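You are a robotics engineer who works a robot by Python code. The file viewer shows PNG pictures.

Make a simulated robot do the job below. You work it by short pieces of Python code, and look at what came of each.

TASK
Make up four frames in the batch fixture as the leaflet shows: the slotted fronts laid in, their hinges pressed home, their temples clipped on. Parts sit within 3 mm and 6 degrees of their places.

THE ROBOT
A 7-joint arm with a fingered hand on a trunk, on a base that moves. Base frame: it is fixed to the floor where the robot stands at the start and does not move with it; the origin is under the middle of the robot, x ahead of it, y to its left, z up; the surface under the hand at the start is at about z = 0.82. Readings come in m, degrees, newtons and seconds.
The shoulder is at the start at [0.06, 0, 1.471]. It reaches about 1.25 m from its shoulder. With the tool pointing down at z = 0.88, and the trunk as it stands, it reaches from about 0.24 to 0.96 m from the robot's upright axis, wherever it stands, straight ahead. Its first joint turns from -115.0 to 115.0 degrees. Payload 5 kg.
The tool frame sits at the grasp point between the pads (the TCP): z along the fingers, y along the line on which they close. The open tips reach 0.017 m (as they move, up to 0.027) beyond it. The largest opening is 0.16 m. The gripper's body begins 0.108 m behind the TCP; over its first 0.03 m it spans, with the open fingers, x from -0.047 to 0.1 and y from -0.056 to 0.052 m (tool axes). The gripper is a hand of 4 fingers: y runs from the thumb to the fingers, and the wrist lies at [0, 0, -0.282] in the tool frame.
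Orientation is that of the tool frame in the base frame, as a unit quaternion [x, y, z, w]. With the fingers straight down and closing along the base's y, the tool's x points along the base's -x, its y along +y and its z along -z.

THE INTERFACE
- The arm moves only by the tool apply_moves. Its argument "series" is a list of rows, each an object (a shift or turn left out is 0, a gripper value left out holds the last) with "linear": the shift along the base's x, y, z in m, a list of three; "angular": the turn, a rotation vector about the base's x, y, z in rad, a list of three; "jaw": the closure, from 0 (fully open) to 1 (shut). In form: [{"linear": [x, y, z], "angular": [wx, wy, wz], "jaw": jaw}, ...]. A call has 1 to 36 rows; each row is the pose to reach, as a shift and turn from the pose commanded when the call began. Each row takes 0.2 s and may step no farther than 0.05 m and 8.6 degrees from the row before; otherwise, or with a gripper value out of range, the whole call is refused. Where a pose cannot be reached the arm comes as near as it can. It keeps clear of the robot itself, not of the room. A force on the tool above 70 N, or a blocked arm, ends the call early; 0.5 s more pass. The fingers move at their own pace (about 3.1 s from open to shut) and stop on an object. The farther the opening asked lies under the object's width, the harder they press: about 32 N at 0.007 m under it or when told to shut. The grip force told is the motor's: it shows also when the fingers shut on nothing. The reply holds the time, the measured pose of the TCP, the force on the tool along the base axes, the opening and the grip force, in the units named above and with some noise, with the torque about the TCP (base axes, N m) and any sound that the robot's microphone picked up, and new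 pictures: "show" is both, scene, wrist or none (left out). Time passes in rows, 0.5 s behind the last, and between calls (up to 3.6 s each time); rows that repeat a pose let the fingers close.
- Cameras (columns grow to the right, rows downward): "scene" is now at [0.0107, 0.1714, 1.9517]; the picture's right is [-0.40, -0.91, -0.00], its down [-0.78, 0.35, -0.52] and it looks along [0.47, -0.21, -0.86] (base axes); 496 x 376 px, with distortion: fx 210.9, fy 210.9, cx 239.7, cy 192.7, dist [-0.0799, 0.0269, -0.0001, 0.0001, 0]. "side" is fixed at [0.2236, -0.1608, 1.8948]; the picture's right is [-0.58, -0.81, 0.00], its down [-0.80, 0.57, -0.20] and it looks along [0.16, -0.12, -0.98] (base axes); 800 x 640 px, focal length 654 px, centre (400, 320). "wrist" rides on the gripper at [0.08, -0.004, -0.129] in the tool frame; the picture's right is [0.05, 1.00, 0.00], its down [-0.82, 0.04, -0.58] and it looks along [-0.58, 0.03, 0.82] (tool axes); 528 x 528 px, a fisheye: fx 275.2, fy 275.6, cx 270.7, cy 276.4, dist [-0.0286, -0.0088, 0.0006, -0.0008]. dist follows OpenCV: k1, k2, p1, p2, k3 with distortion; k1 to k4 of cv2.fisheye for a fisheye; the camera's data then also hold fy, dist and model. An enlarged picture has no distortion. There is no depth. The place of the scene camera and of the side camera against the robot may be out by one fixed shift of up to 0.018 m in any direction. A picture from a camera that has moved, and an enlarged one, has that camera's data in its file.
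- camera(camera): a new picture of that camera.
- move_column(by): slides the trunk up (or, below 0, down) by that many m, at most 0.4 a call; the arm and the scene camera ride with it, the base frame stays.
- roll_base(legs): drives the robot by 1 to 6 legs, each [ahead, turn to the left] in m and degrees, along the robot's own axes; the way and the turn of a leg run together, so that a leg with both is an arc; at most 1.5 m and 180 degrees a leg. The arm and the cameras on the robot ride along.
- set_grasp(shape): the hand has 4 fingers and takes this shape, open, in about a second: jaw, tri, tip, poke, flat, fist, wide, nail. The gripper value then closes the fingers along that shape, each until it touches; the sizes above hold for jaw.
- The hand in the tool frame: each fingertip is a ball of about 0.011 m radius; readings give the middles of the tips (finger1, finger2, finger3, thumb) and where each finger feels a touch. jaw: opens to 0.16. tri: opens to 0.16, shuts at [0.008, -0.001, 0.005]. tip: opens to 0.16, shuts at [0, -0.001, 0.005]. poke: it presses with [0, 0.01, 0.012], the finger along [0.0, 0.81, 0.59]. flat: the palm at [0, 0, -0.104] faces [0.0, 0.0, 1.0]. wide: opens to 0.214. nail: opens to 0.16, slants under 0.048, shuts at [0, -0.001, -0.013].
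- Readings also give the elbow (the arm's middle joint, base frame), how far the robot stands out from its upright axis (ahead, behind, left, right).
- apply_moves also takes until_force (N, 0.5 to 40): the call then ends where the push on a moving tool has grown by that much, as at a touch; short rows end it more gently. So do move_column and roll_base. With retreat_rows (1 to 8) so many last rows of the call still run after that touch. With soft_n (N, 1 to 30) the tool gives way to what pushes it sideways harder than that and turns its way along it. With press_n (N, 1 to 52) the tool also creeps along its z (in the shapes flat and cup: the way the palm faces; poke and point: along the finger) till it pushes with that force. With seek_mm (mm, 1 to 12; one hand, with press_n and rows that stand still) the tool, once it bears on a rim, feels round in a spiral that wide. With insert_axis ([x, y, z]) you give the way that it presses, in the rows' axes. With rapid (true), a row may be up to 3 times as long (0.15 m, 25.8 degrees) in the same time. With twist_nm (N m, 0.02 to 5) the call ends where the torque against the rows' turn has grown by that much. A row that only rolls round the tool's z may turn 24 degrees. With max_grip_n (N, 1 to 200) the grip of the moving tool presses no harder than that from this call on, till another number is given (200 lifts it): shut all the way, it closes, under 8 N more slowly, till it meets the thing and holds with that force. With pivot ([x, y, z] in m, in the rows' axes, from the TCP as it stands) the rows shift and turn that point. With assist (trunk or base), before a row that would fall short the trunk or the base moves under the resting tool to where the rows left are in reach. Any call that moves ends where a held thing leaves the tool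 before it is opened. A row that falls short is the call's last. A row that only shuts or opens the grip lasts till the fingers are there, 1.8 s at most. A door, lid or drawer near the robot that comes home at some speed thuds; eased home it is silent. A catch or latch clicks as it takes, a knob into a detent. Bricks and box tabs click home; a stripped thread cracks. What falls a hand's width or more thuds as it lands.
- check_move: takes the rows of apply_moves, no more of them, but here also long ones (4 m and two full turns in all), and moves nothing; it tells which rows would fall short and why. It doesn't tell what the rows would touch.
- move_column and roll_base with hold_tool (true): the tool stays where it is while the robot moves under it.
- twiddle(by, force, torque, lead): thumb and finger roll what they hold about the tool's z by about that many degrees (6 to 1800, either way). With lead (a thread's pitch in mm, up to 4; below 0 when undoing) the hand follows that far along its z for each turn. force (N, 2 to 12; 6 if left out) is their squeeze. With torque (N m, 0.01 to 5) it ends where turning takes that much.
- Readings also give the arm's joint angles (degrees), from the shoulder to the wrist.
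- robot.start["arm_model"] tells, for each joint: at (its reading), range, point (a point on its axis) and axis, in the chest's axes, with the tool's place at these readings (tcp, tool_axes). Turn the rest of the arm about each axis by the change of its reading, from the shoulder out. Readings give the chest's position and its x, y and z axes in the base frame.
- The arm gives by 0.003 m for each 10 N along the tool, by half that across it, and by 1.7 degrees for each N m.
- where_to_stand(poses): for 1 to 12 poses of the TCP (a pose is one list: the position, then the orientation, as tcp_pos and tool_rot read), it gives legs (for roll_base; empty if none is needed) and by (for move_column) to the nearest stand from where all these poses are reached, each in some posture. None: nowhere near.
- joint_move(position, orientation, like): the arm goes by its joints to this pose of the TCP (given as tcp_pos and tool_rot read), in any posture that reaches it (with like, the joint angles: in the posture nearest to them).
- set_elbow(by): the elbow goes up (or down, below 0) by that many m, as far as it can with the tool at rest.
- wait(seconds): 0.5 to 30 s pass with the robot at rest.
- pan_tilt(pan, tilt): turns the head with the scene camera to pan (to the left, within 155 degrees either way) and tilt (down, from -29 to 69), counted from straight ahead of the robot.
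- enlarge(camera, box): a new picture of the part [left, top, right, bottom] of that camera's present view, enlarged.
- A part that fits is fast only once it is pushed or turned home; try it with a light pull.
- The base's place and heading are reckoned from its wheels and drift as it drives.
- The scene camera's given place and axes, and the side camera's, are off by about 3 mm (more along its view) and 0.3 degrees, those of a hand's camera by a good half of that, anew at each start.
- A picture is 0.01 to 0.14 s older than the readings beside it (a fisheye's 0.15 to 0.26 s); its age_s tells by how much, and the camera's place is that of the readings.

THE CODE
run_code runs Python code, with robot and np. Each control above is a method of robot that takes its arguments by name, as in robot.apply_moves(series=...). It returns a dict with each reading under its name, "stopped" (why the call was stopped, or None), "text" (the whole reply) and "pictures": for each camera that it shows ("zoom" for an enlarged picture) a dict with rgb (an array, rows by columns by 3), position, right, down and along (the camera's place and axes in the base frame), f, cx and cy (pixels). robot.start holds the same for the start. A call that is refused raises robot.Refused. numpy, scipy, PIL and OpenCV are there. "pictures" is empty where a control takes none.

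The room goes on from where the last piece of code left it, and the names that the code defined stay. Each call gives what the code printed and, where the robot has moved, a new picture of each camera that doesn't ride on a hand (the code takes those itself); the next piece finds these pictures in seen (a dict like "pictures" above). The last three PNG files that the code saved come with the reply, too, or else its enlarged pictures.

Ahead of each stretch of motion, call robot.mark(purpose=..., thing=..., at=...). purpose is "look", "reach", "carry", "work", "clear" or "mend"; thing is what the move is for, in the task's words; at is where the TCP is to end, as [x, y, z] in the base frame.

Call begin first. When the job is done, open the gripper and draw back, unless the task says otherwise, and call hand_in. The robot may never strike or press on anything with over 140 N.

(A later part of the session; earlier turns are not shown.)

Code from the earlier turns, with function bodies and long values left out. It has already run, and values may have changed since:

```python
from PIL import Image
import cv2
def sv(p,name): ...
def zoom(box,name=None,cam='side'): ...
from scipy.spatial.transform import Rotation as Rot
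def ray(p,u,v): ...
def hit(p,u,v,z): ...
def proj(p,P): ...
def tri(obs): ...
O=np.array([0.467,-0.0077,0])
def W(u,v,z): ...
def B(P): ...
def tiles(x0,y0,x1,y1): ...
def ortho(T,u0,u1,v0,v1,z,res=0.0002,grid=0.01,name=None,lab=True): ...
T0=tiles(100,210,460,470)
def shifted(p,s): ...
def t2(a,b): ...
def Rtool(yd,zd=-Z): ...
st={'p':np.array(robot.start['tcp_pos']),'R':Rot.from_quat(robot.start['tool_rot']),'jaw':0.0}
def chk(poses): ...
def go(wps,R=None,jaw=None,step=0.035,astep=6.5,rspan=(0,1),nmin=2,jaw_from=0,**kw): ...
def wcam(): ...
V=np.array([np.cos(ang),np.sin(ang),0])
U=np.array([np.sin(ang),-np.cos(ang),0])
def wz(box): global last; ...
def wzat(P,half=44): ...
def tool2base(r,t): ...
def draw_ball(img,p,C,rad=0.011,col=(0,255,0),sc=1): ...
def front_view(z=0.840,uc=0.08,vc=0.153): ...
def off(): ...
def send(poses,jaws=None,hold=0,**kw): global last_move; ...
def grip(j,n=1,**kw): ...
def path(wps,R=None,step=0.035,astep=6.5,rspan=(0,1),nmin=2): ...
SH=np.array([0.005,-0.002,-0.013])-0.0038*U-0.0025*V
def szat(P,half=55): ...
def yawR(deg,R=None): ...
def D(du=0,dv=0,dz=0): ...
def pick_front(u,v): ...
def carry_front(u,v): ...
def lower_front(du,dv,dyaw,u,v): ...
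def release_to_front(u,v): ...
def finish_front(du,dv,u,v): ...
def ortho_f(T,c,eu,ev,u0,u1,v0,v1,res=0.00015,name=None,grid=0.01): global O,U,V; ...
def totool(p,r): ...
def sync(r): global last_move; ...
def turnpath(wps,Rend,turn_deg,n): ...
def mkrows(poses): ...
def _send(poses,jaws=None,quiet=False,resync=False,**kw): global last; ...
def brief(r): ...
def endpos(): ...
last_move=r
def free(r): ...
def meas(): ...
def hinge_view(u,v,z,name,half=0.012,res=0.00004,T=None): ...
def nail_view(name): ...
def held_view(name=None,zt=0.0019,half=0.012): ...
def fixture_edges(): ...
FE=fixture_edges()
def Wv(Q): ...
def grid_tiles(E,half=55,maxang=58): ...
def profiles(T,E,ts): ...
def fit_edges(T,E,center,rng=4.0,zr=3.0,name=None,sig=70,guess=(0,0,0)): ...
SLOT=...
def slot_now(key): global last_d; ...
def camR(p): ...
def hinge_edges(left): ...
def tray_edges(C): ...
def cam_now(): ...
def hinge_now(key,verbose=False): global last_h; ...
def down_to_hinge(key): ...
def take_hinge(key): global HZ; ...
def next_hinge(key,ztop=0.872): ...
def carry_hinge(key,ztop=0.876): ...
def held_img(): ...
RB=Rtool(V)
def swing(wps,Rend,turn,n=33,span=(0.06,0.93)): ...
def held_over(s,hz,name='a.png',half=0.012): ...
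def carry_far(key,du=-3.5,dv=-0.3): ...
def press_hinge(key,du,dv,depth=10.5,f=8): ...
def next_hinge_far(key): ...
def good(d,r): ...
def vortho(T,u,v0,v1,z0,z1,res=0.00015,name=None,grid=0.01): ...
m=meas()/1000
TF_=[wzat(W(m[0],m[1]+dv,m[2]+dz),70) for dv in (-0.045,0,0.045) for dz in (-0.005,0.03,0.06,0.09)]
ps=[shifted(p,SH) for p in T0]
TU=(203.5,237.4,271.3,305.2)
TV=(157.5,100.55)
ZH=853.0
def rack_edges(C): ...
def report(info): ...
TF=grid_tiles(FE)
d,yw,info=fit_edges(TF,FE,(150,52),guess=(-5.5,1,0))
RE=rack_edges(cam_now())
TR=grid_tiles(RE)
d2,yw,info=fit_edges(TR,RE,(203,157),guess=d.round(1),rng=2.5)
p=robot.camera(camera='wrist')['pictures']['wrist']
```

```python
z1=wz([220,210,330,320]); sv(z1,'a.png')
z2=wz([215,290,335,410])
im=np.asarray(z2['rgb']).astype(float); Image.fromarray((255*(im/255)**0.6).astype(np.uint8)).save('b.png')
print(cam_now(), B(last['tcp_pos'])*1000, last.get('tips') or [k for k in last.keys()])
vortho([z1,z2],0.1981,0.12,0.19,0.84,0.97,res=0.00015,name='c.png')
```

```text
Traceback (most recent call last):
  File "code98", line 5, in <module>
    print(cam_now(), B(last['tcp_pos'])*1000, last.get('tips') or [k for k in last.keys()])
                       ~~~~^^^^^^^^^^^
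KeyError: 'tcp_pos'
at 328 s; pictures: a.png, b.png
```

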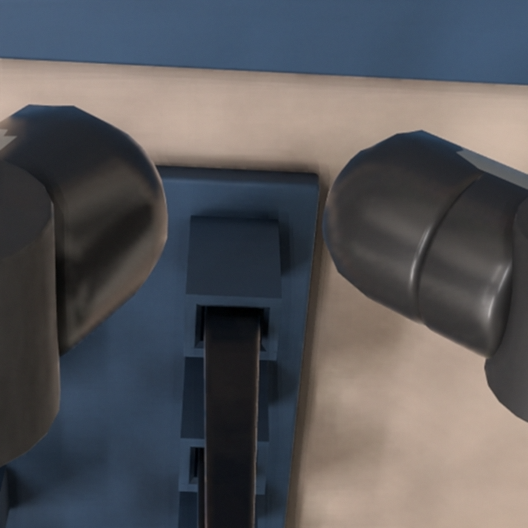

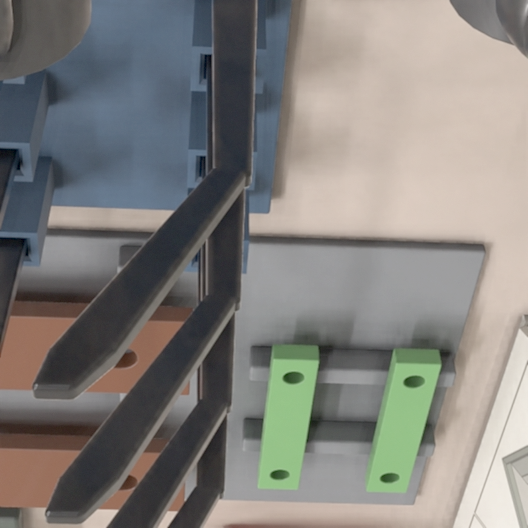

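```python
print(cam_now(), B(z1['position'])*1000, B(z2['position'])*1000, meas(), last_move.keys())
print(last_move['text'][:1500])
vortho([z1,z2],0.1955,0.12,0.19,0.84,0.97,res=0.00015,name='c.png')
```

```text
[  62.56058083  153.51173807 1043.        ] [  62.56058083  153.51173807 1043.        ] [  62.56058083  153.51173807 1043.        ] [143.24292427 156.23560621 914.        ] dict_keys(['stopped', 'text', 'clock', 'tcp_pos', 'tool_rot', 'ft_force', 'mean force', 'moment', 'gripper_width', 'gripper_force', 'shape', 'fingertips', 'joint angles', 'elbow', "joints allow a turn about the tool's z of", 'trunk travel left (down, up)', 'robot x, y, heading', 'stands out', 'chest position', 'chest axes', 'head pan, tilt', 'pictures'])
clock: 328.0
tcp_pos: [0.5587, -0.1988, 0.914]
tool_rot: [0.827, 0.562, 0.001, -0.001]
ft_force: [0.4, 0.8, 0.2]
mean force: [0.33, 0.18, -0.01]
moment: [-0.03, 0.01, -0.01]
gripper_width: 0.0196
gripper_force: 0.0
shape: tip
fingertips: [[0.0298, 0.1251, -0.0154], [0.0003, 0.0202, 0.0059], [-0.0299, 0.1221, -0.0119], [-0.0001, -0.0225, 0.0042]]
joint angles: [22.9, 63.5, 0.4, 113.4, -5.6, 3.1, 4.8]
elbow: [0.4945, -0.1772, 1.6554]
joints allow a turn about the tool's z of: [240.0, -250.0]
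trunk travel left (down, up): [-0.826, 0.164]
robot x, y, heading: [0.0044, -0.0004, 0.5]
stands out: [0.698, 0.31, 0.35, 0.35]
chest position: [0.006, 0.0008, 1.4703]
chest axes: [[1.0, 0.0082, -0.0001], [-0.0082, 1.0, 0.0001], [0.0001, -0.0001, 1.0]]
head pan, tilt: [-23.9, 59.0]
at 328 s; pictures: c.png
```

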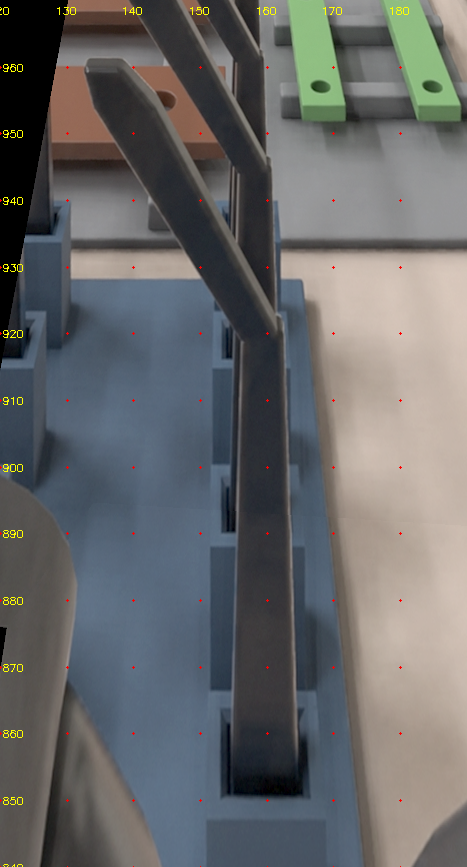

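```python
def hitu(p,x,y,u):
    o,d=ray(p,x,y); t=(u/1000-(o-O)@U)/(d@U); return B(o+d*t)*1000
def hitv(p,x,y,v):
    o,d=ray(p,x,y); t=(v/1000-(o-O)@V)/(d@V); return B(o+d*t)*1000
a=hitu(z1,167,210,142.4); b=hitu(z1,325,213,142.4); print(a,b,(a+b)/2)
print('holder corners',[ (B(hit(z1,x,y,0.853))*1000).round(1) for x,y in [(186,295),(281,298),(184,357),(277,360)]])
print('shaft at holder top', [(B(hit(z1,x,y,0.853))*1000).round(1) for x,y in [(205,320),(262,320)]])
```

```text
[142.4        149.04103479 907.08328261] [142.4        168.6639862  905.94224129] [142.4        158.8525105  906.51276195]
holder corners [array([191.7, 151.1, 853. ]), array([191.4, 168.3, 853. ]), array([205.7, 151.2, 853. ]), array([205.4, 168.6, 853. ])]
shaft at holder top [array([197. , 154.7, 853. ]), array([196.4, 165.1, 853. ])]
at 328 s; pictures: none, as the robot has not moved
```

```python
tp=W(0.2009,0.1579,0.906)
robot.mark(purpose='reach',thing='temple',at=tp.tolist())
r=go([W(0.172,0.1578,0.908),tp],RB,jaw=0.905,step=0.018,hold=3)
print(r['stopped'],free(r),r['gripper_width'],r['ft_force'],meas())
z1=wz([220,210,330,320]); 
im=np.asarray(z1['rgb']).astype(float); Image.fromarray((255*(im/255)**0.65).astype(np.uint8)).save('a.png')
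p=wcam(); Image.fromarray(np.asarray(p['rgb']).astype(np.uint8)).resize((1056,1056),Image.BICUBIC).save('w.png')
print(cam_now())
```

```text
t=329.9 uvz=[201.  158.5 905.2] F=[-0.7  0.7  1. ] w=0.0172 gf=0.0 | mean force: [-0.2, -0.03, 0.02]
None True 0.0172 [0.9, 0.4, 1.0] [200.95515634 158.47575569 905.2       ]
[ 119.36348875  155.06404339 1034.2       ]
at 330 s; pictures: scene, side, a.png, w.png
```

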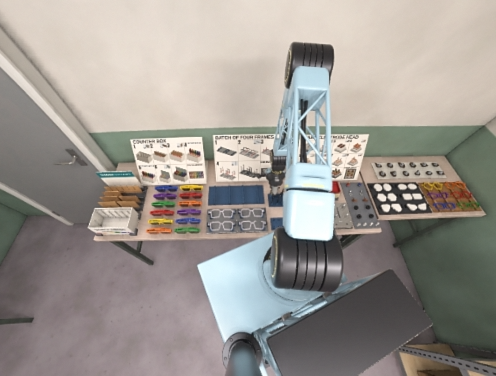

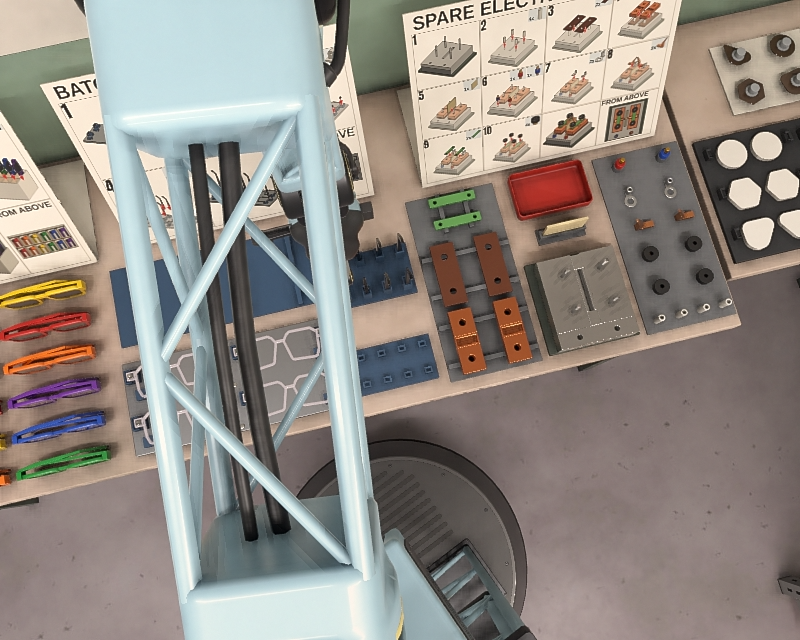

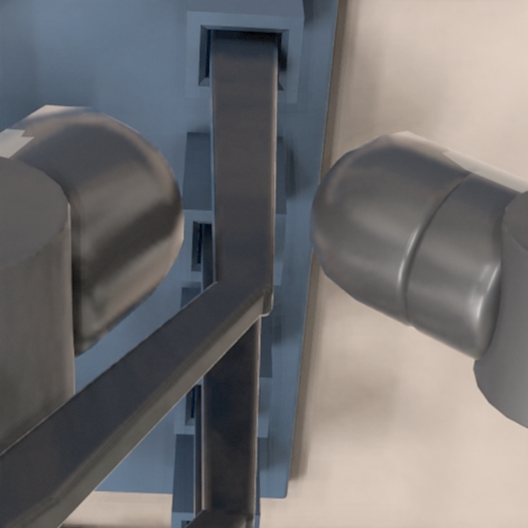

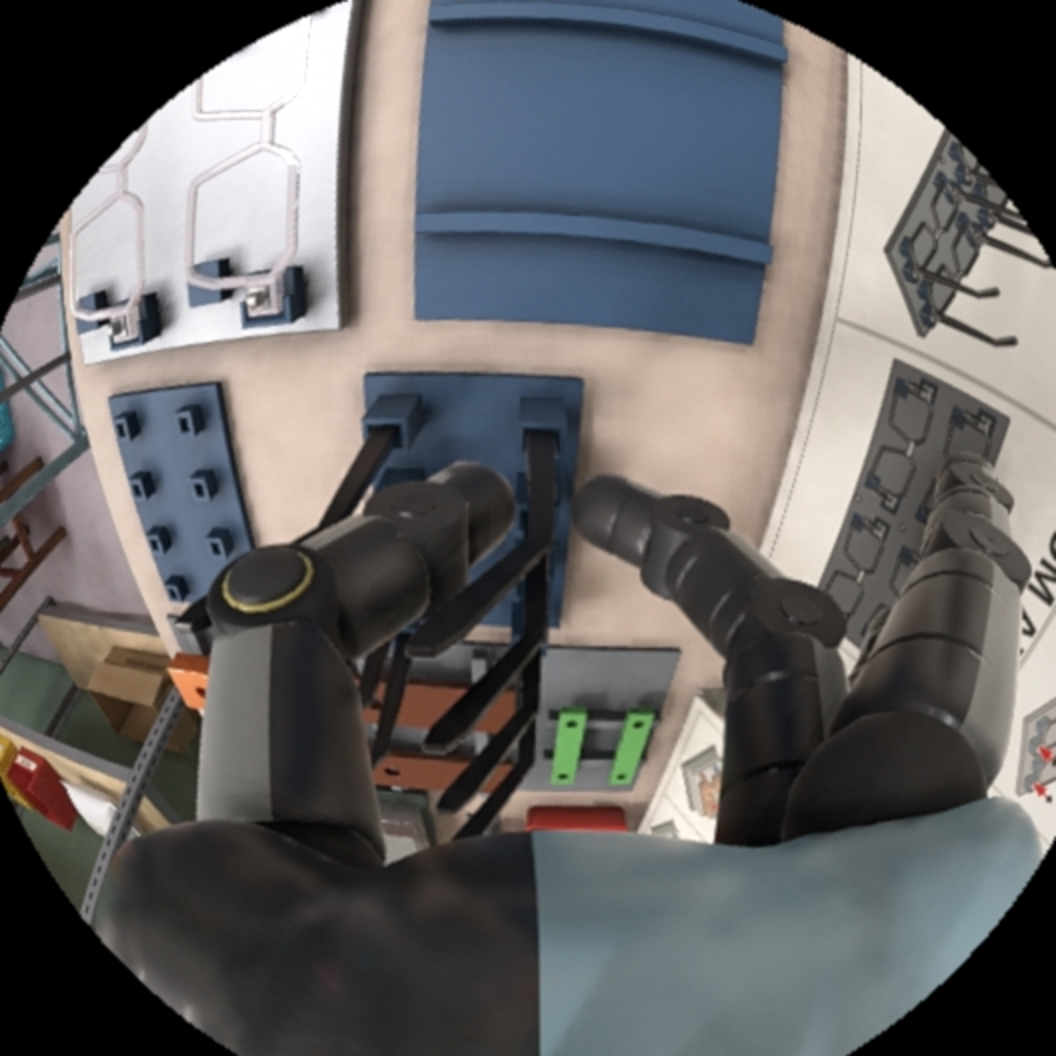

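```python
print('holder corners',[ (B(hit(z1,x,y,0.853))*1000).round(1) for x,y in [(187,12),(305,15),(185,98),(298,102)]])
c=cam_now(); print('pinch',c+np.array([79.8,4.5,-128.5]))
for (x,y),(x2,y2) in [((218,282),(214,168)),((265,288),(246,174))]:
    X,res=tri([(z1,x,y),(z2,x2,y2)]); print(B(X)*1000,res)
TF=grid_tiles(rack_edges(c)); d,yw,info=fit_edges(TF,rack_edges(c),(TU[0],TV[0]),guess=(-5,2,0)); print(d,yw,info['n'],info['rms'], TU[0]+d[0],TV[0]+d[1])
```

```text
holder corners [array([191.3, 150.9, 853. ]), array([190.8, 168.4, 853. ]), array([205.3, 151. , 853. ]), array([205. , 168.6, 853. ])]
pinch [199.16348875 159.56404339 905.7       ]
[196.01568904 156.54527917 918.28986755] [0.23, 0.23]
[195.4031479  161.75009178 919.93118213] [0.11, 0.11]
[-5.23519449  2.05506629  0.29355534] 0.25439250000471164 82 0.0568402218553665 198.26480551474725 159.55506628788345
at 330 s; pictures: 1533_zoom.png, 1534_zoom.png, 1535_zoom.png
```

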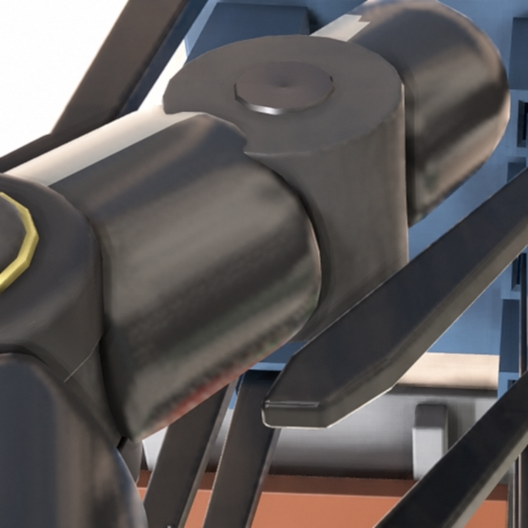

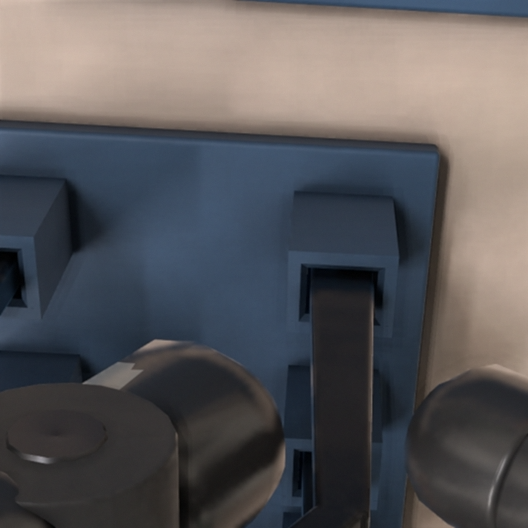

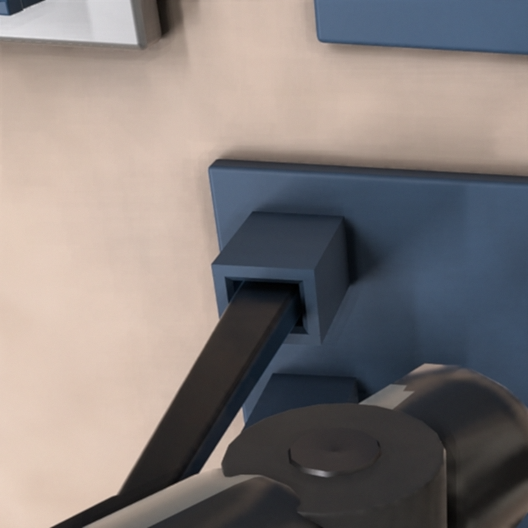

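```python
p1=st['p']+D(-0.9,0,0)
r=send([(p1,RB)]*2+[(p1,RB)]*2,[0.905,1.0,1.0,1.0],hold=1,max_grip_n=12)
print(r['text'][:900])
zg=wz([220,180,330,290]); 
im=np.asarray(zg['rgb']).astype(float); Image.fromarray((255*(im/255)**0.65).astype(np.uint8)).save('a.png')
```

```text
t=332.2 uvz=[199.4 157.8 905.9] F=[ 0.1 -0.4  1.1] w=0.0049 gf=12.3 | mean force: [0.18, 0.07, -0.15] | touch: [-, [0.0002, 0.0029, 0.0065], -, [-0.0002, -0.0029, 0.0039]]
clock: 332.2
tcp_pos: [0.5393, -0.2515, 0.9059]
tool_rot: [0.827, 0.562, 0.001, -0.001]
ft_force: [-0.4, 0.1, 1.1]
mean force: [0.18, 0.07, -0.15]
moment: [-0.01, -0.08, 0.04]
gripper_width: 0.0049
gripper_force: 12.3
shape: tip
fingertips: [[0.0302, 0.0985, 0.004], [-0.0014, 0.0116, 0.0056], [-0.0299, 0.1039, 0.0001], [-0.0002, -0.014, 0.0032]]
touch: [-, [0.0002, 0.0029, 0.0065], -, [-0.0002, -0.0029, 0.0039]]
joint angles: [29.1, 64.7, 0.6, 112.2, -8.3, 3.2, 1.5]
elbow: [0.4761, -0.2238, 1.6449]
joints allow a turn about the tool's z of: [250.0, -240.0]
trunk travel left (down, up): [-0.826, 0.164]
robot x, y, heading: [0.0044, -0.0004, 0.5]
stands out: [0.653, 0.31, 0.35, 0.35]
chest position: [0.0059, 0.0008, 1.4703]
chest axes: [[1.0, 0.0082, -0.0001], [-0.0082, 1.0, 0.0001], [0.0001, -0.0001, 1.0]]
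head pan, tilt: [-23.9, 58.9]
at 332 s; pictures: scene, side, a.png
```

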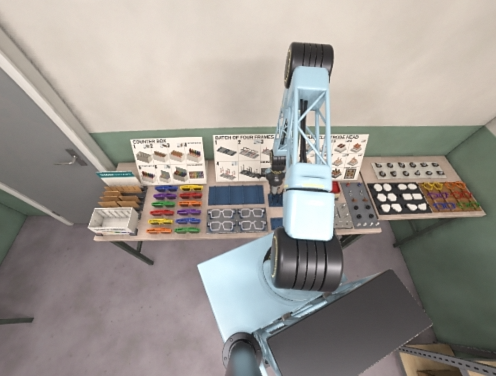

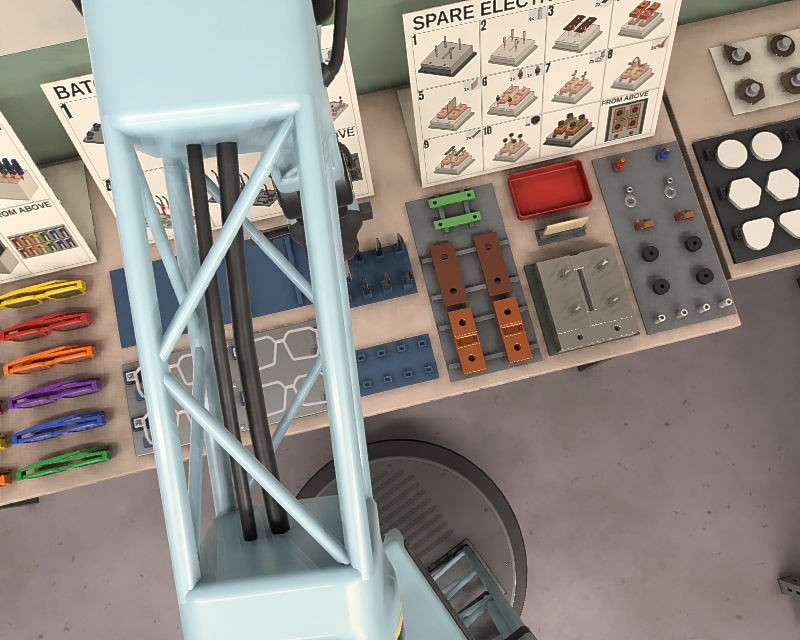

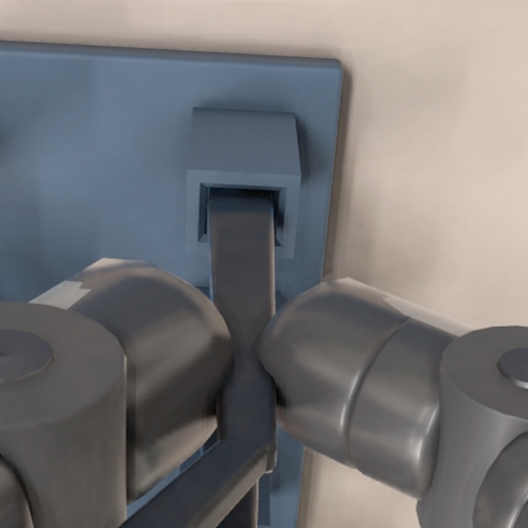

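```python
a=hitu(TF[0],265,403,195.7); b=hitu(TF[0],320,404,195.7); print(a,b)
ze=wzat(Wv(a),45); 
im=np.asarray(ze['rgb']).astype(float); Image.fromarray((255*(im/255)**0.65).astype(np.uint8)).save('a.png')
print(proj(ze,Wv(a)),proj(ze,Wv(b)), cam_now())
c=cam_now(); TF2=grid_tiles(rack_edges(c)); d,yw,info=fit_edges(TF2,rack_edges(c),(TU[0],TV[0]),guess=(-5,2,0)); print(d,yw,info['n'],info['rms'], TU[0]+d[0],TV[0]+d[1])
vortho(TF+[z1],0.1957,0.12,0.18,0.84,0.97,res=0.00015,name='b.png')
vortho(TF2+[ze,zg],0.1957+(d[0]+5.24)/1000,0.12,0.18,0.84,0.97,res=0.00015,name='c.png')
im=np.hstack([np.array(Image.open(n)) for n in ('b.png','c.png')]); Image.fromarray(im).save('d.png')
```

```text
[195.7        152.27375277 958.97968528] [195.7        156.86555891 958.82882989]
[269.54244357 247.52905141] [335.49665687 248.64588478] [ 119.36348875  155.06404339 1034.3       ]
[-3.96822317  2.32758414  0.669638  ] 0.1182167348381012 88 0.09334660658332306 199.53177683016082 159.82758413618453
at 332 s; pictures: b.png, c.png, d.png
```

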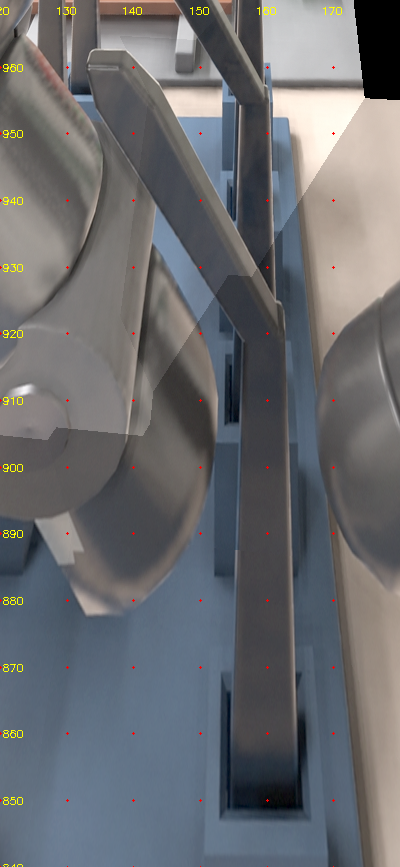

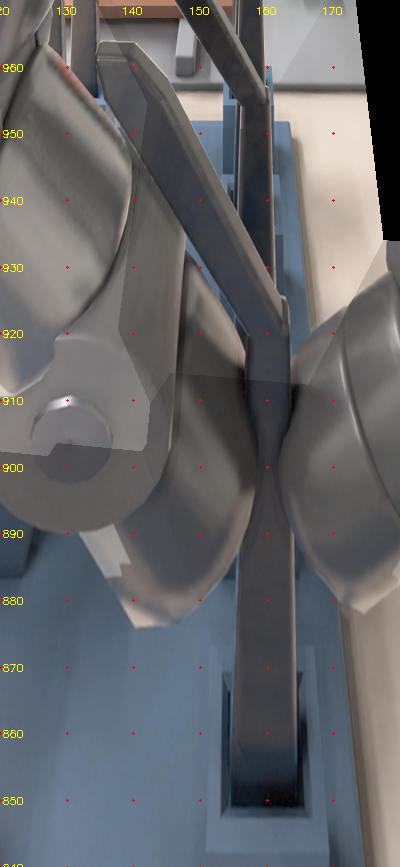

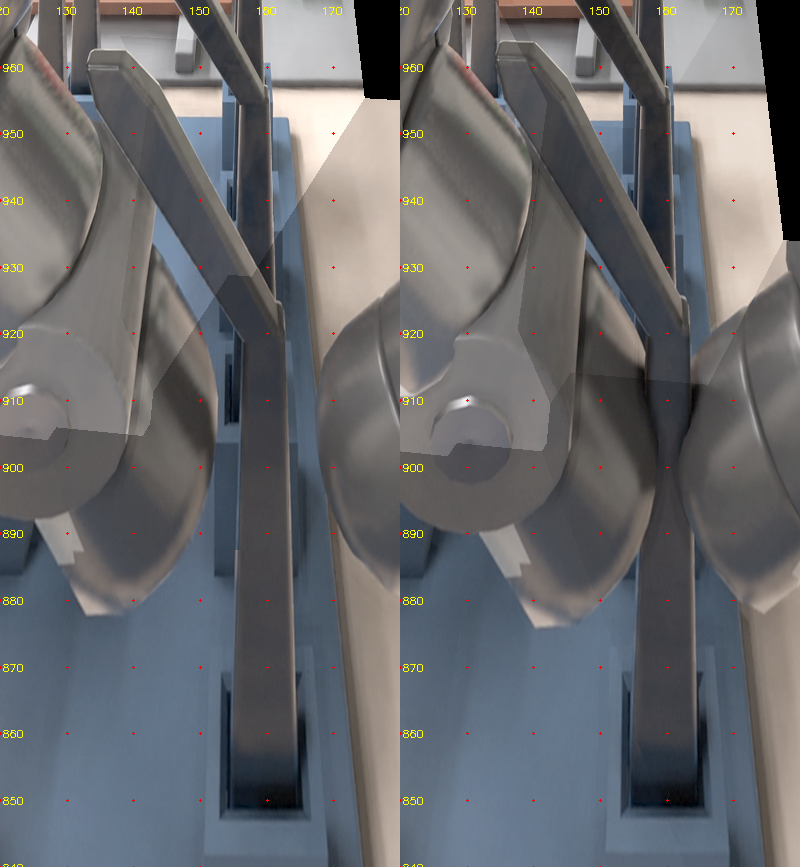

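```python
def rows_uvz(ps): return np.array([B(p)*1000 for p,_ in ps]).round(1)
def Wm(u,v,z): return W(u/1000,v/1000,z/1000)
key=(1,0); s=SLOT[key]; print(s)
u0,v0,z0=B(st['p'])*1000
hov=Wm(s[0]-5.0,s[1]+0.0,948)
ps=path([Wm(u0,v0,925),Wm(u0,v0,945),Wm(u0-18,v0,954),Wm(u0-70,v0-18,956),Wm(s[0]+40,s[1]+22,954),hov],RB,step=0.04)
print(rows_uvz(ps))
```

```text
(-157.6, -22.8)
[[ 2.000e+02  1.579e+02  9.079e+02]
 [ 2.000e+02  1.579e+02  9.142e+02]
 [ 2.000e+02  1.579e+02  9.256e+02]
 [ 2.000e+02  1.579e+02  9.431e+02]
 [ 1.827e+02  1.579e+02  9.539e+02]
 [ 1.574e+02  1.521e+02  9.555e+02]
 [ 1.282e+02  1.392e+02  9.560e+02]
 [ 9.730e+01  1.251e+02  9.560e+02]
 [ 6.510e+01  1.082e+02  9.559e+02]
 [ 3.240e+01  8.920e+01  9.558e+02]
 [ 1.000e-01  6.930e+01  9.556e+02]
 [-3.110e+01  4.970e+01  9.553e+02]
 [-6.050e+01  3.160e+01  9.549e+02]
 [-8.720e+01  1.580e+01  9.545e+02]
 [-1.106e+02  2.900e+00  9.541e+02]
 [-1.301e+02 -7.100e+00  9.531e+02]
 [-1.450e+02 -1.440e+01  9.509e+02]
 [-1.552e+02 -1.930e+01  9.492e+02]
 [-1.609e+02 -2.200e+01  9.483e+02]
 [-1.626e+02 -2.280e+01  9.480e+02]]
at 332 s; pictures: none, as the robot has not moved
```

```python
np.set_printoptions(suppress=True)
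robot.mark(purpose='carry',thing='temple',at=Wm(s[0]-5,s[1],928).tolist())
ps=path([Wm(u0,v0,925),Wm(u0,v0,951),Wm(u0-18,v0,959),Wm(u0-70,v0-18,960),Wm(s[0]+40,s[1]+22,955),hov],RB,step=0.04)
r=send(ps,hold=3)
print(r['stopped'],r['fingertips'],r['touch'])
zf=wz([235,175,315,255]); 
def gsave(z,n,g=0.65):
    im=np.asarray(z['rgb']).astype(float); Image.fromarray((255*(im/255)**g).astype(np.uint8)).save(n)
gsave(zf,'a.png')
zg2=wz([220,180,330,290]); gsave(zg2,'b.png')
print(cam_now())
```

```text
t=337.0 uvz=[-163.4  -22.9  946.7] F=[ 0.2  0.2 -0.3] w=0.0049 gf=12.0 | mean force: [0.08, -0.32, -0.34] | touch: [-, [0.0008, 0.0025, 0.0051], -, [0.0001, -0.0039, 0.0045]]
None [[0.0304, 0.0958, 0.0048], [-0.0014, 0.0116, 0.0056], [-0.0294, 0.0946, 0.0042], [-0.0002, -0.014, 0.0032]] [None, [0.0008, 0.0025, 0.0051], None, [0.0001, -0.0039, 0.0045]]
[-243.47979976  -26.63094274 1076.        ]
at 337 s; pictures: scene, side, a.png, b.png
```

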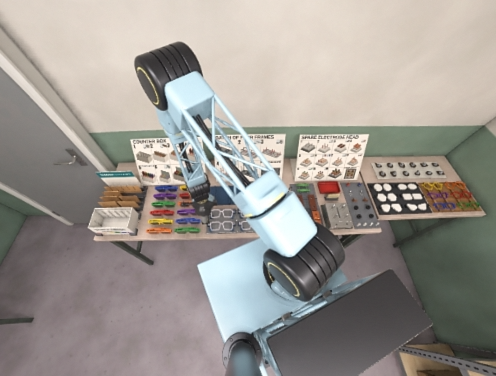

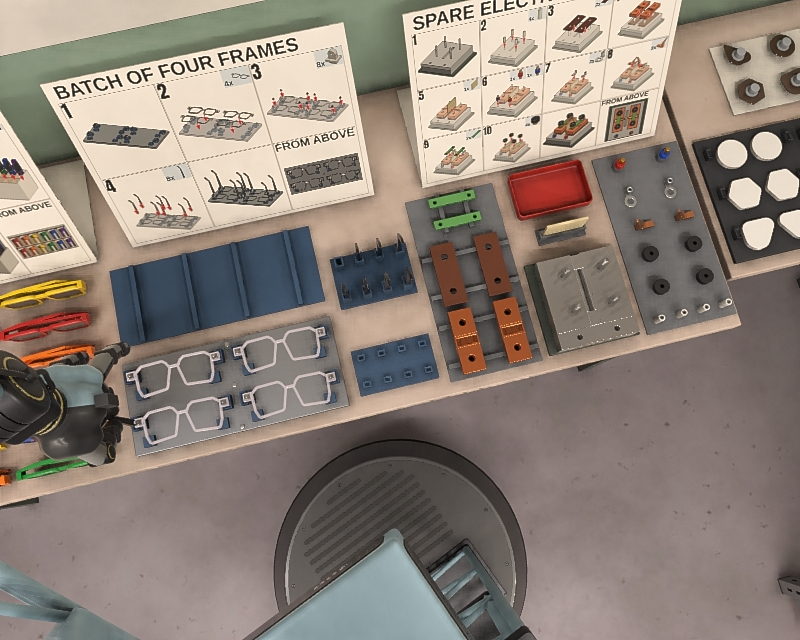

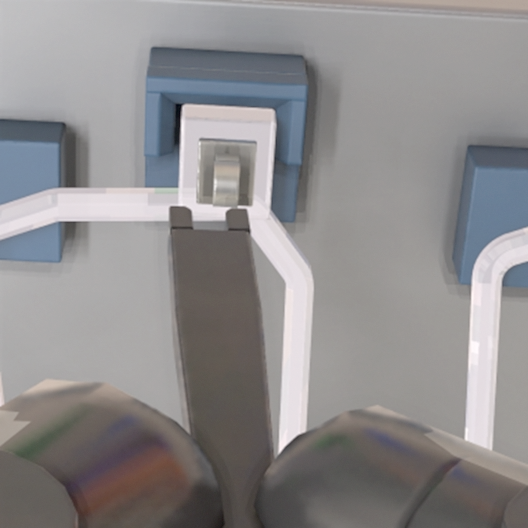

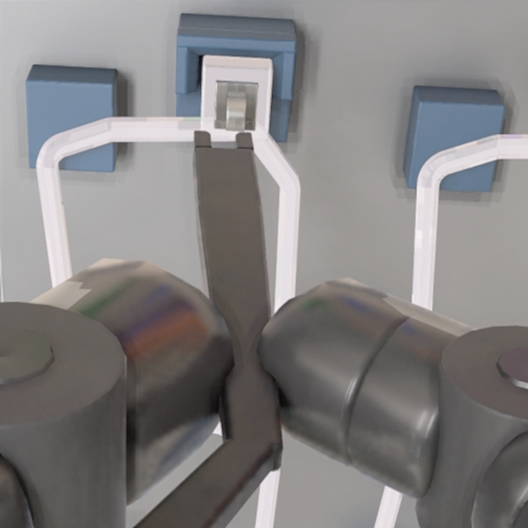

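```python
c=cam_now()
last_d=np.array([-5.5,0.5,0.3])
sl=slot_now(key)
zf=wz([245,185,289,229]); gsave(zf,'a.png',0.8)
zs=szat(Wm(s[0]-3,s[1],875),half=34); gsave(zs,'b.png',0.7)
ze=wz([200,260,290,350])
vortho([zf,zg2,ze],(c[0]+79.8-2.5)/1000,-0.06,0.0,0.84,1.01,res=0.00015,name='c.png')
```

```text
slot [-164.95  -23.35  847.58] d [-7.35 -0.55  1.28] yaw 0.02 n 254 rms 0.09
at 337 s; pictures: a.png, b.png, c.png
```

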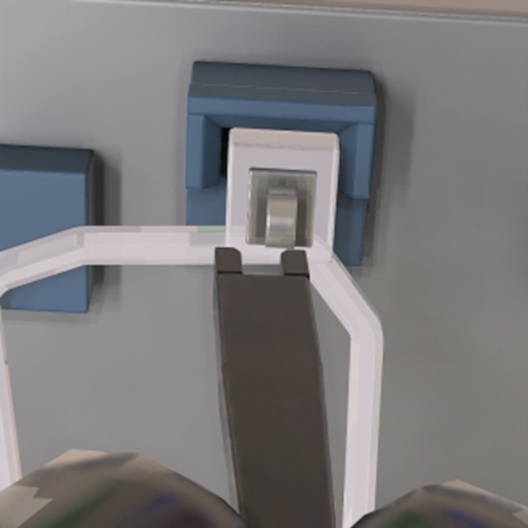

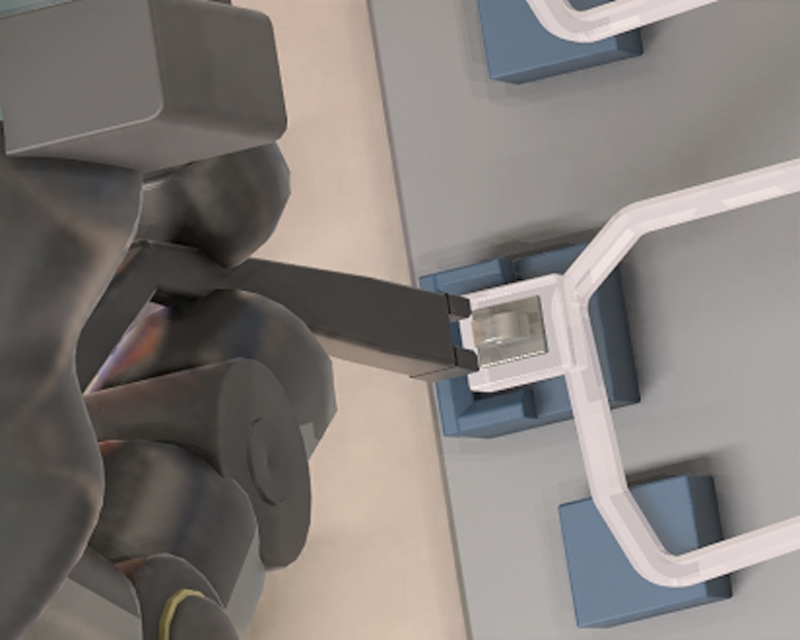

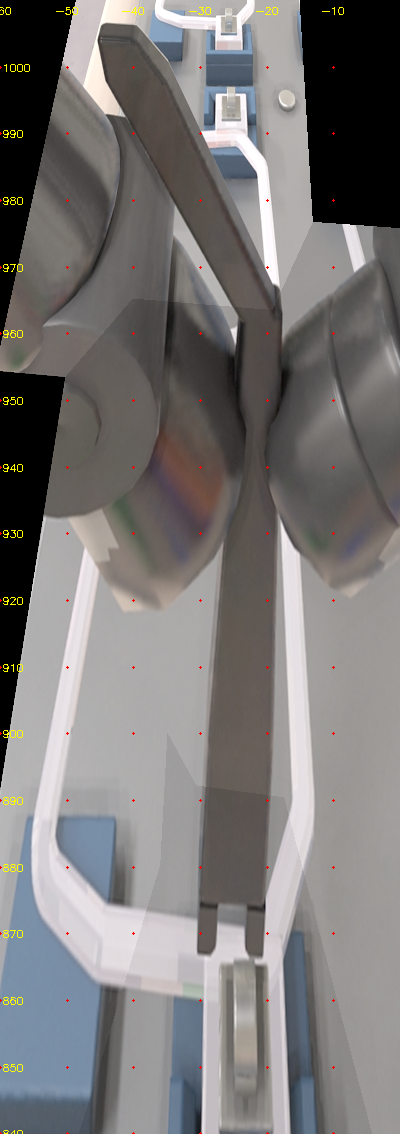

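```python
def big(z,box,name,k=4,g=0.6):
    im=np.asarray(z['rgb']).astype(float)[box[1]:box[3],box[0]:box[2]]
    im=(255*(im/255)**g).astype(np.uint8)
    im=cv2.resize(im,None,fx=k,fy=k,interpolation=cv2.INTER_CUBIC)
    for x in range((box[0]//10+1)*10,box[2],10):
        cv2.line(im,((x-box[0])*k,0),((x-box[0])*k,6),(255,255,0),1)
        if x%20==0: cv2.putText(im,str(x),((x-box[0])*k-12,18),0,0.4,(255,0,0),1)
    for y in range((box[1]//10+1)*10,box[3],10):
        cv2.line(im,(0,(y-box[1])*k),(6,(y-box[1])*k),(255,255,0),1)
        if y%20==0: cv2.putText(im,str(y),(8,(y-box[1])*k+4),0,0.4,(255,0,0),1)
    Image.fromarray(im).save(name)
big(zs,(390,260,590,410),'a.png',5)
big(zf,(190,120,350,320),'b.png',5)
print(B(zs['position'])*1000)
```

```text
[ 228.88505564 -166.04887612 1881.8       ]
at 337 s; pictures: a.png, b.png
```

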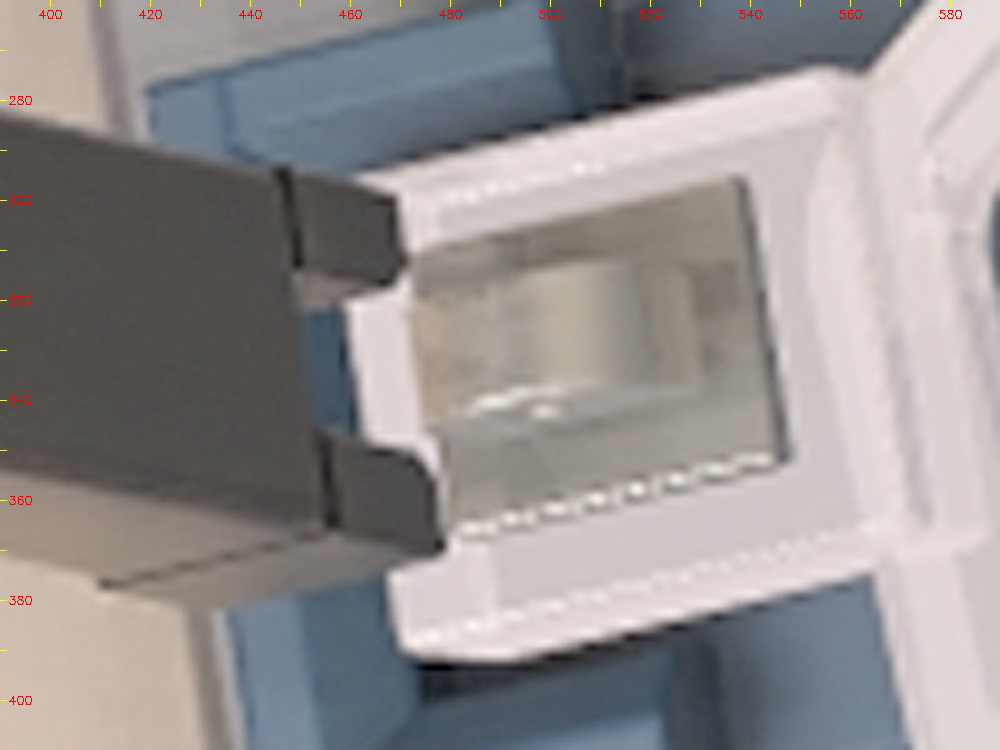

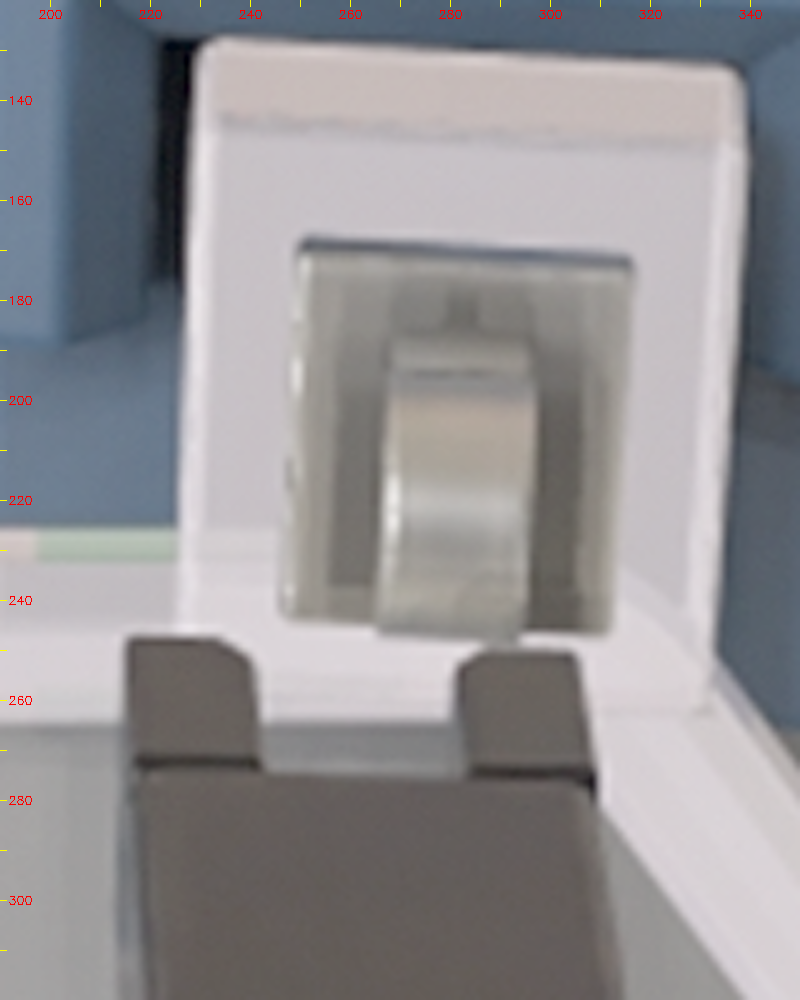

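```python
zfl=(sl[2]+1.7)/1000
fw=[B(hit(zf,x,y,zfl))*1000 for x,y in [(246,243.5),(312.5,247),(250,170),(316.5,174)]]
fs=[B(hit(zs,x,y,zfl))*1000 for x,y in [(546,351),(538.5,295)]]
print(np.round(fw,2),np.mean(fw,0)); print(np.round(fs,2))
off=(fw[0]+fw[1])/2-(fs[0]+fs[1])/2; print(off)
zs2=shifted(zs,D(*off))
X,res=tri([(zf,217.5,273),(zs2,410,376.5)]); X=B(X)*1000; print('corner -u,-v',X,res)
for nm,(x,y) in dict(pu_mv=(456,366),pu_pv=(446,293.5)).items(): print(nm,B(hit(zs2,x,y,X[2]/1000))*1000)
print('mu_pv',B(hit(zf,309,276,X[2]/1000))*1000)
print('lug ends wrist',[hitu(zf,x,y,X[0]).round(2) for x,y in [(215,247.5),(241.5,262),(282,262),(306,250.5)]])
print('lug end side',hitu(zs2,479,369,X[0]+6.5).round(2))
print('cam',c,'pinch',c+np.array([79.8,4.5,-128.5]))
print('knuckle sides',[(B(hit(zf,x,y,(sl[2]+7)/1000))*1000).round(2) for x,y in [(266,220),(296,222)]])
```

```text
[[-160.34  -27.14  849.28]
 [-160.37  -19.26  849.28]
 [-169.11  -27.06  849.28]
 [-169.08  -19.34  849.28]] [-164.72368739  -23.19938167  849.27839573]
[[-152.06  -26.62  849.28]
 [-151.87  -19.02  849.28]]
[-8.39111495 -0.37396667  0.        ]
corner -u,-v [-167.56679249  -29.93916557  878.0262961 ] [0.04, 0.04]
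pu_mv [-161.54165895  -30.04223799  878.0262961 ]
pu_pv [-161.36006275  -20.46897324  878.0262961 ]
mu_pv [-167.77609699  -20.35984519  878.0262961 ]
lug ends wrist [array([-167.57,  -30.39,  870.69]), array([-167.57,  -27.47,  874.53]), array([-167.57,  -23.18,  873.88]), array([-167.57,  -20.61,  870.09])]
lug end side [-161.07  -30.28  871.73]
cam [-243.47979976  -26.63094274 1076.        ] pinch [-163.67979976  -22.13094274  947.5       ]
knuckle sides [array([-165.19,  -24.96,  854.58]), array([-165.15,  -21.51,  854.58])]
at 337 s; pictures: none, as the robot has not moved
```

```python
def RT(deg): return Rot.from_rotvec(U*np.radians(deg))*RB
R1=RT(2.8)
p1=st['p']+D(-0.25,-1.55,-12.5)
r=go([p1],R1,step=0.006,hold=3)
print(r['stopped'],r['fingertips'],r['touch'])
c=cam_now(); print(c)
sl=slot_now(key)
zf=wz([245,185,289,229]); zg2=wz([220,180,330,290]); ze=wz([200,260,290,350])
zs=szat(Wm(s[0]-3,s[1],865),half=34)
big(zs,(400,230,600,390),'a.png',5)
big(zf,(190,150,350,320),'b.png',5)
vortho([zf,zg2,ze],(sl[0]-3.1)/1000,-0.06,0.0,0.84,1.00,res=0.00015,name='c.png');
```

```text
t=338.5 uvz=[-164.3  -23.6  935.8] F=[ 0.7 -0.8  0. ] w=0.0049 gf=11.7 | mean force: [0.37, 0.03, -0.17] | touch: [-, [0.0001, 0.0023, 0.0052], -, [0.0002, -0.004, 0.0037]]
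None [[0.0304, 0.0958, 0.0048], [-0.0014, 0.0116, 0.0056], [-0.0294, 0.0946, 0.0042], [-0.0002, -0.014, 0.0032]] [None, [0.0001, 0.0023, 0.0052], None, [0.0002, -0.004, 0.0037]]
[-243.25055593  -34.1885513  1064.1       ]
slot [-164.07  -24.11  847.75] d [-6.47 -1.31  1.45] yaw 0.13 n 288 rms 0.15
at 339 s; pictures: scene, side, a.png, b.png, c.png
```

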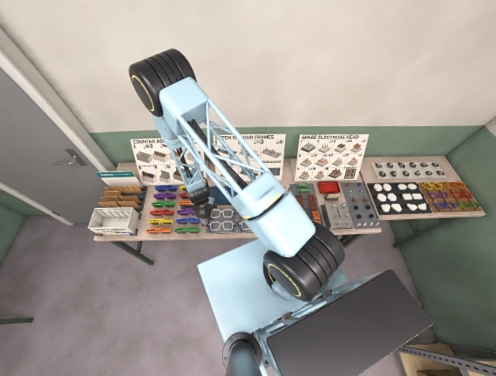

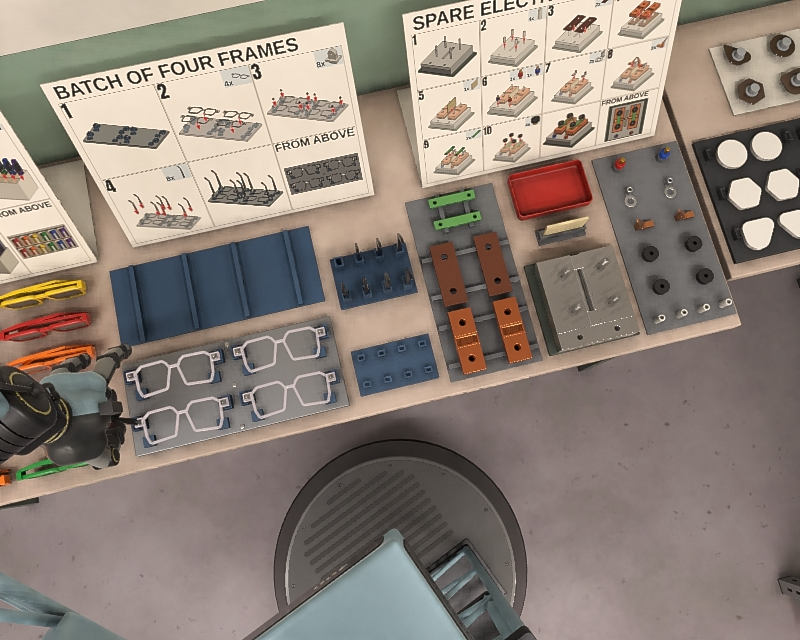

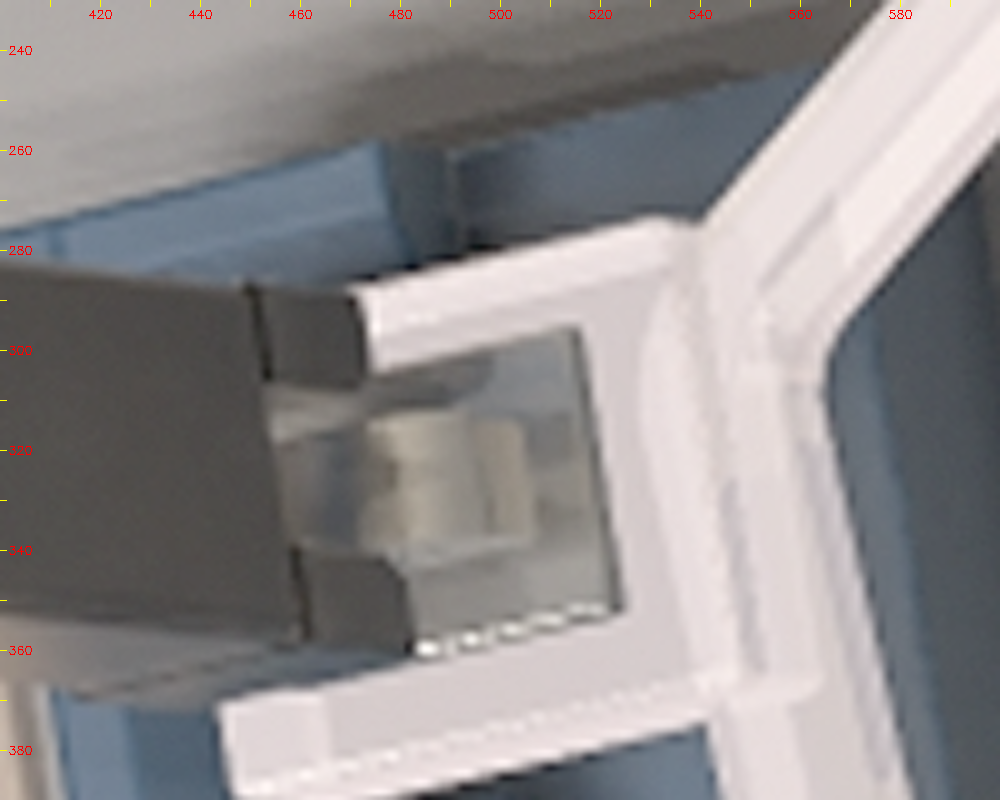

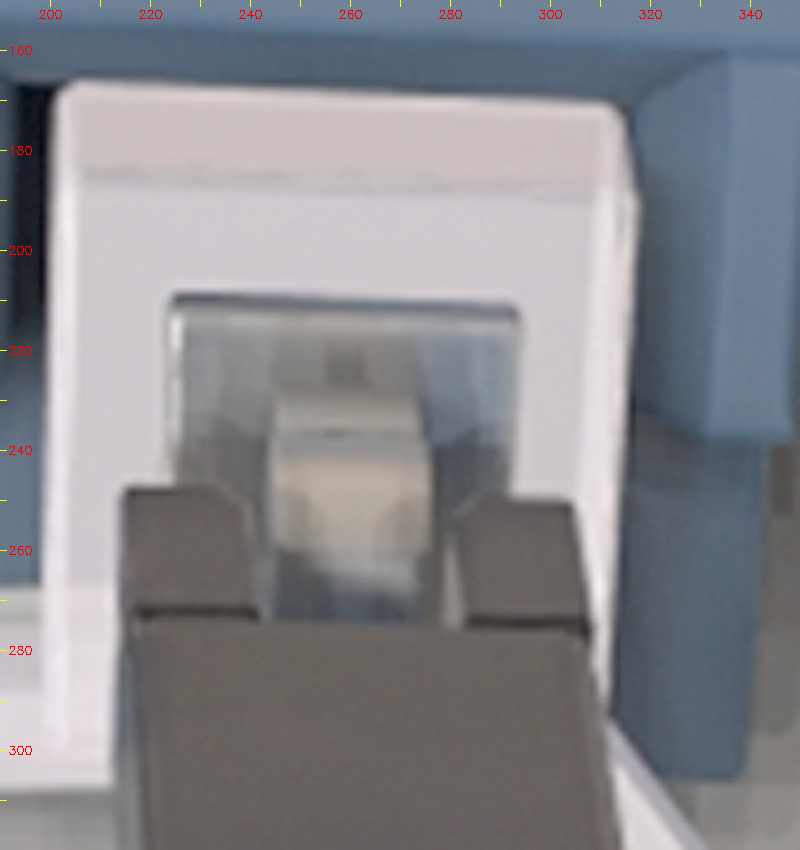

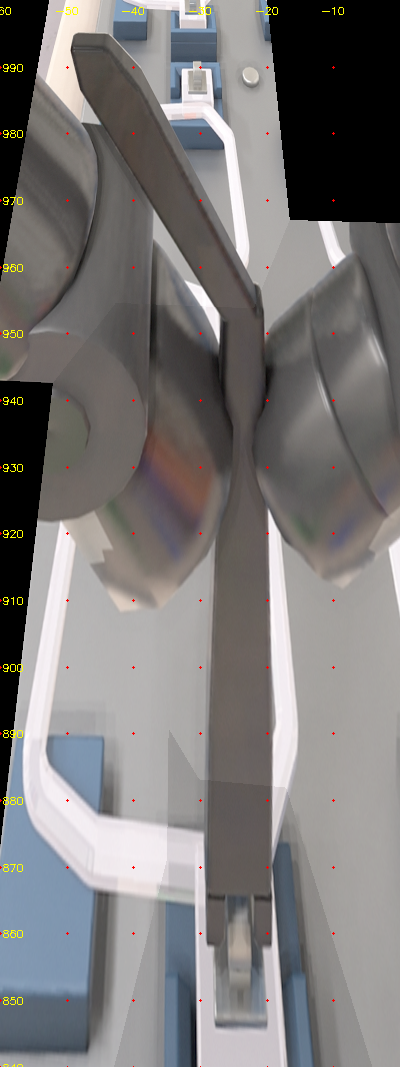

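```python
zfl=(sl[2]+1.7)/1000
fw=[B(hit(zf,x,y,zfl))*1000 for x,y in [(224.5,211.3),(293.5,213.3)]]
fs=[B(hit(zs,x,y,zfl))*1000 for x,y in [(523,350.5),(515.5,295.5)]]
hc=(fw[0]+fw[1])/2+np.array([4.37,0,0]); print('hinge',hc,sl)
off=hc+np.array([4.37,0,0])-(fs[0]+fs[1])/2; print(off)
zs2=shifted(zs,D(*off))
X,res=tri([(zf,217,273),(zs2,414.5,368)]); X=B(X)*1000; print('corner -u,-v',X,res)
P2=B(hit(zs2,461,357.5,X[2]/1000))*1000; P3=B(hit(zs2,450,286,X[2]/1000))*1000; P4=B(hit(zf,308,276,X[2]/1000))*1000
print(P2,P3,P4,'centre',(X+P2+P3+P4)/4)
```

```text
hinge [-163.75986705  -23.95946687  849.44548236] [-164.07393015  -24.11233434  847.74548236]
[-7.52733437 -1.10293604 -0.        ]
corner -u,-v [-167.46065824  -28.86043187  866.42596924] [0.03, 0.03]
[-161.29625507  -28.9727082   866.42596924] [-161.25399325  -19.38484809  866.42596924] [-167.52028672  -19.33129106  866.42596924] centre [-164.38279832  -24.1373198   866.42596924]
at 339 s; pictures: none, as the robot has not moved
```

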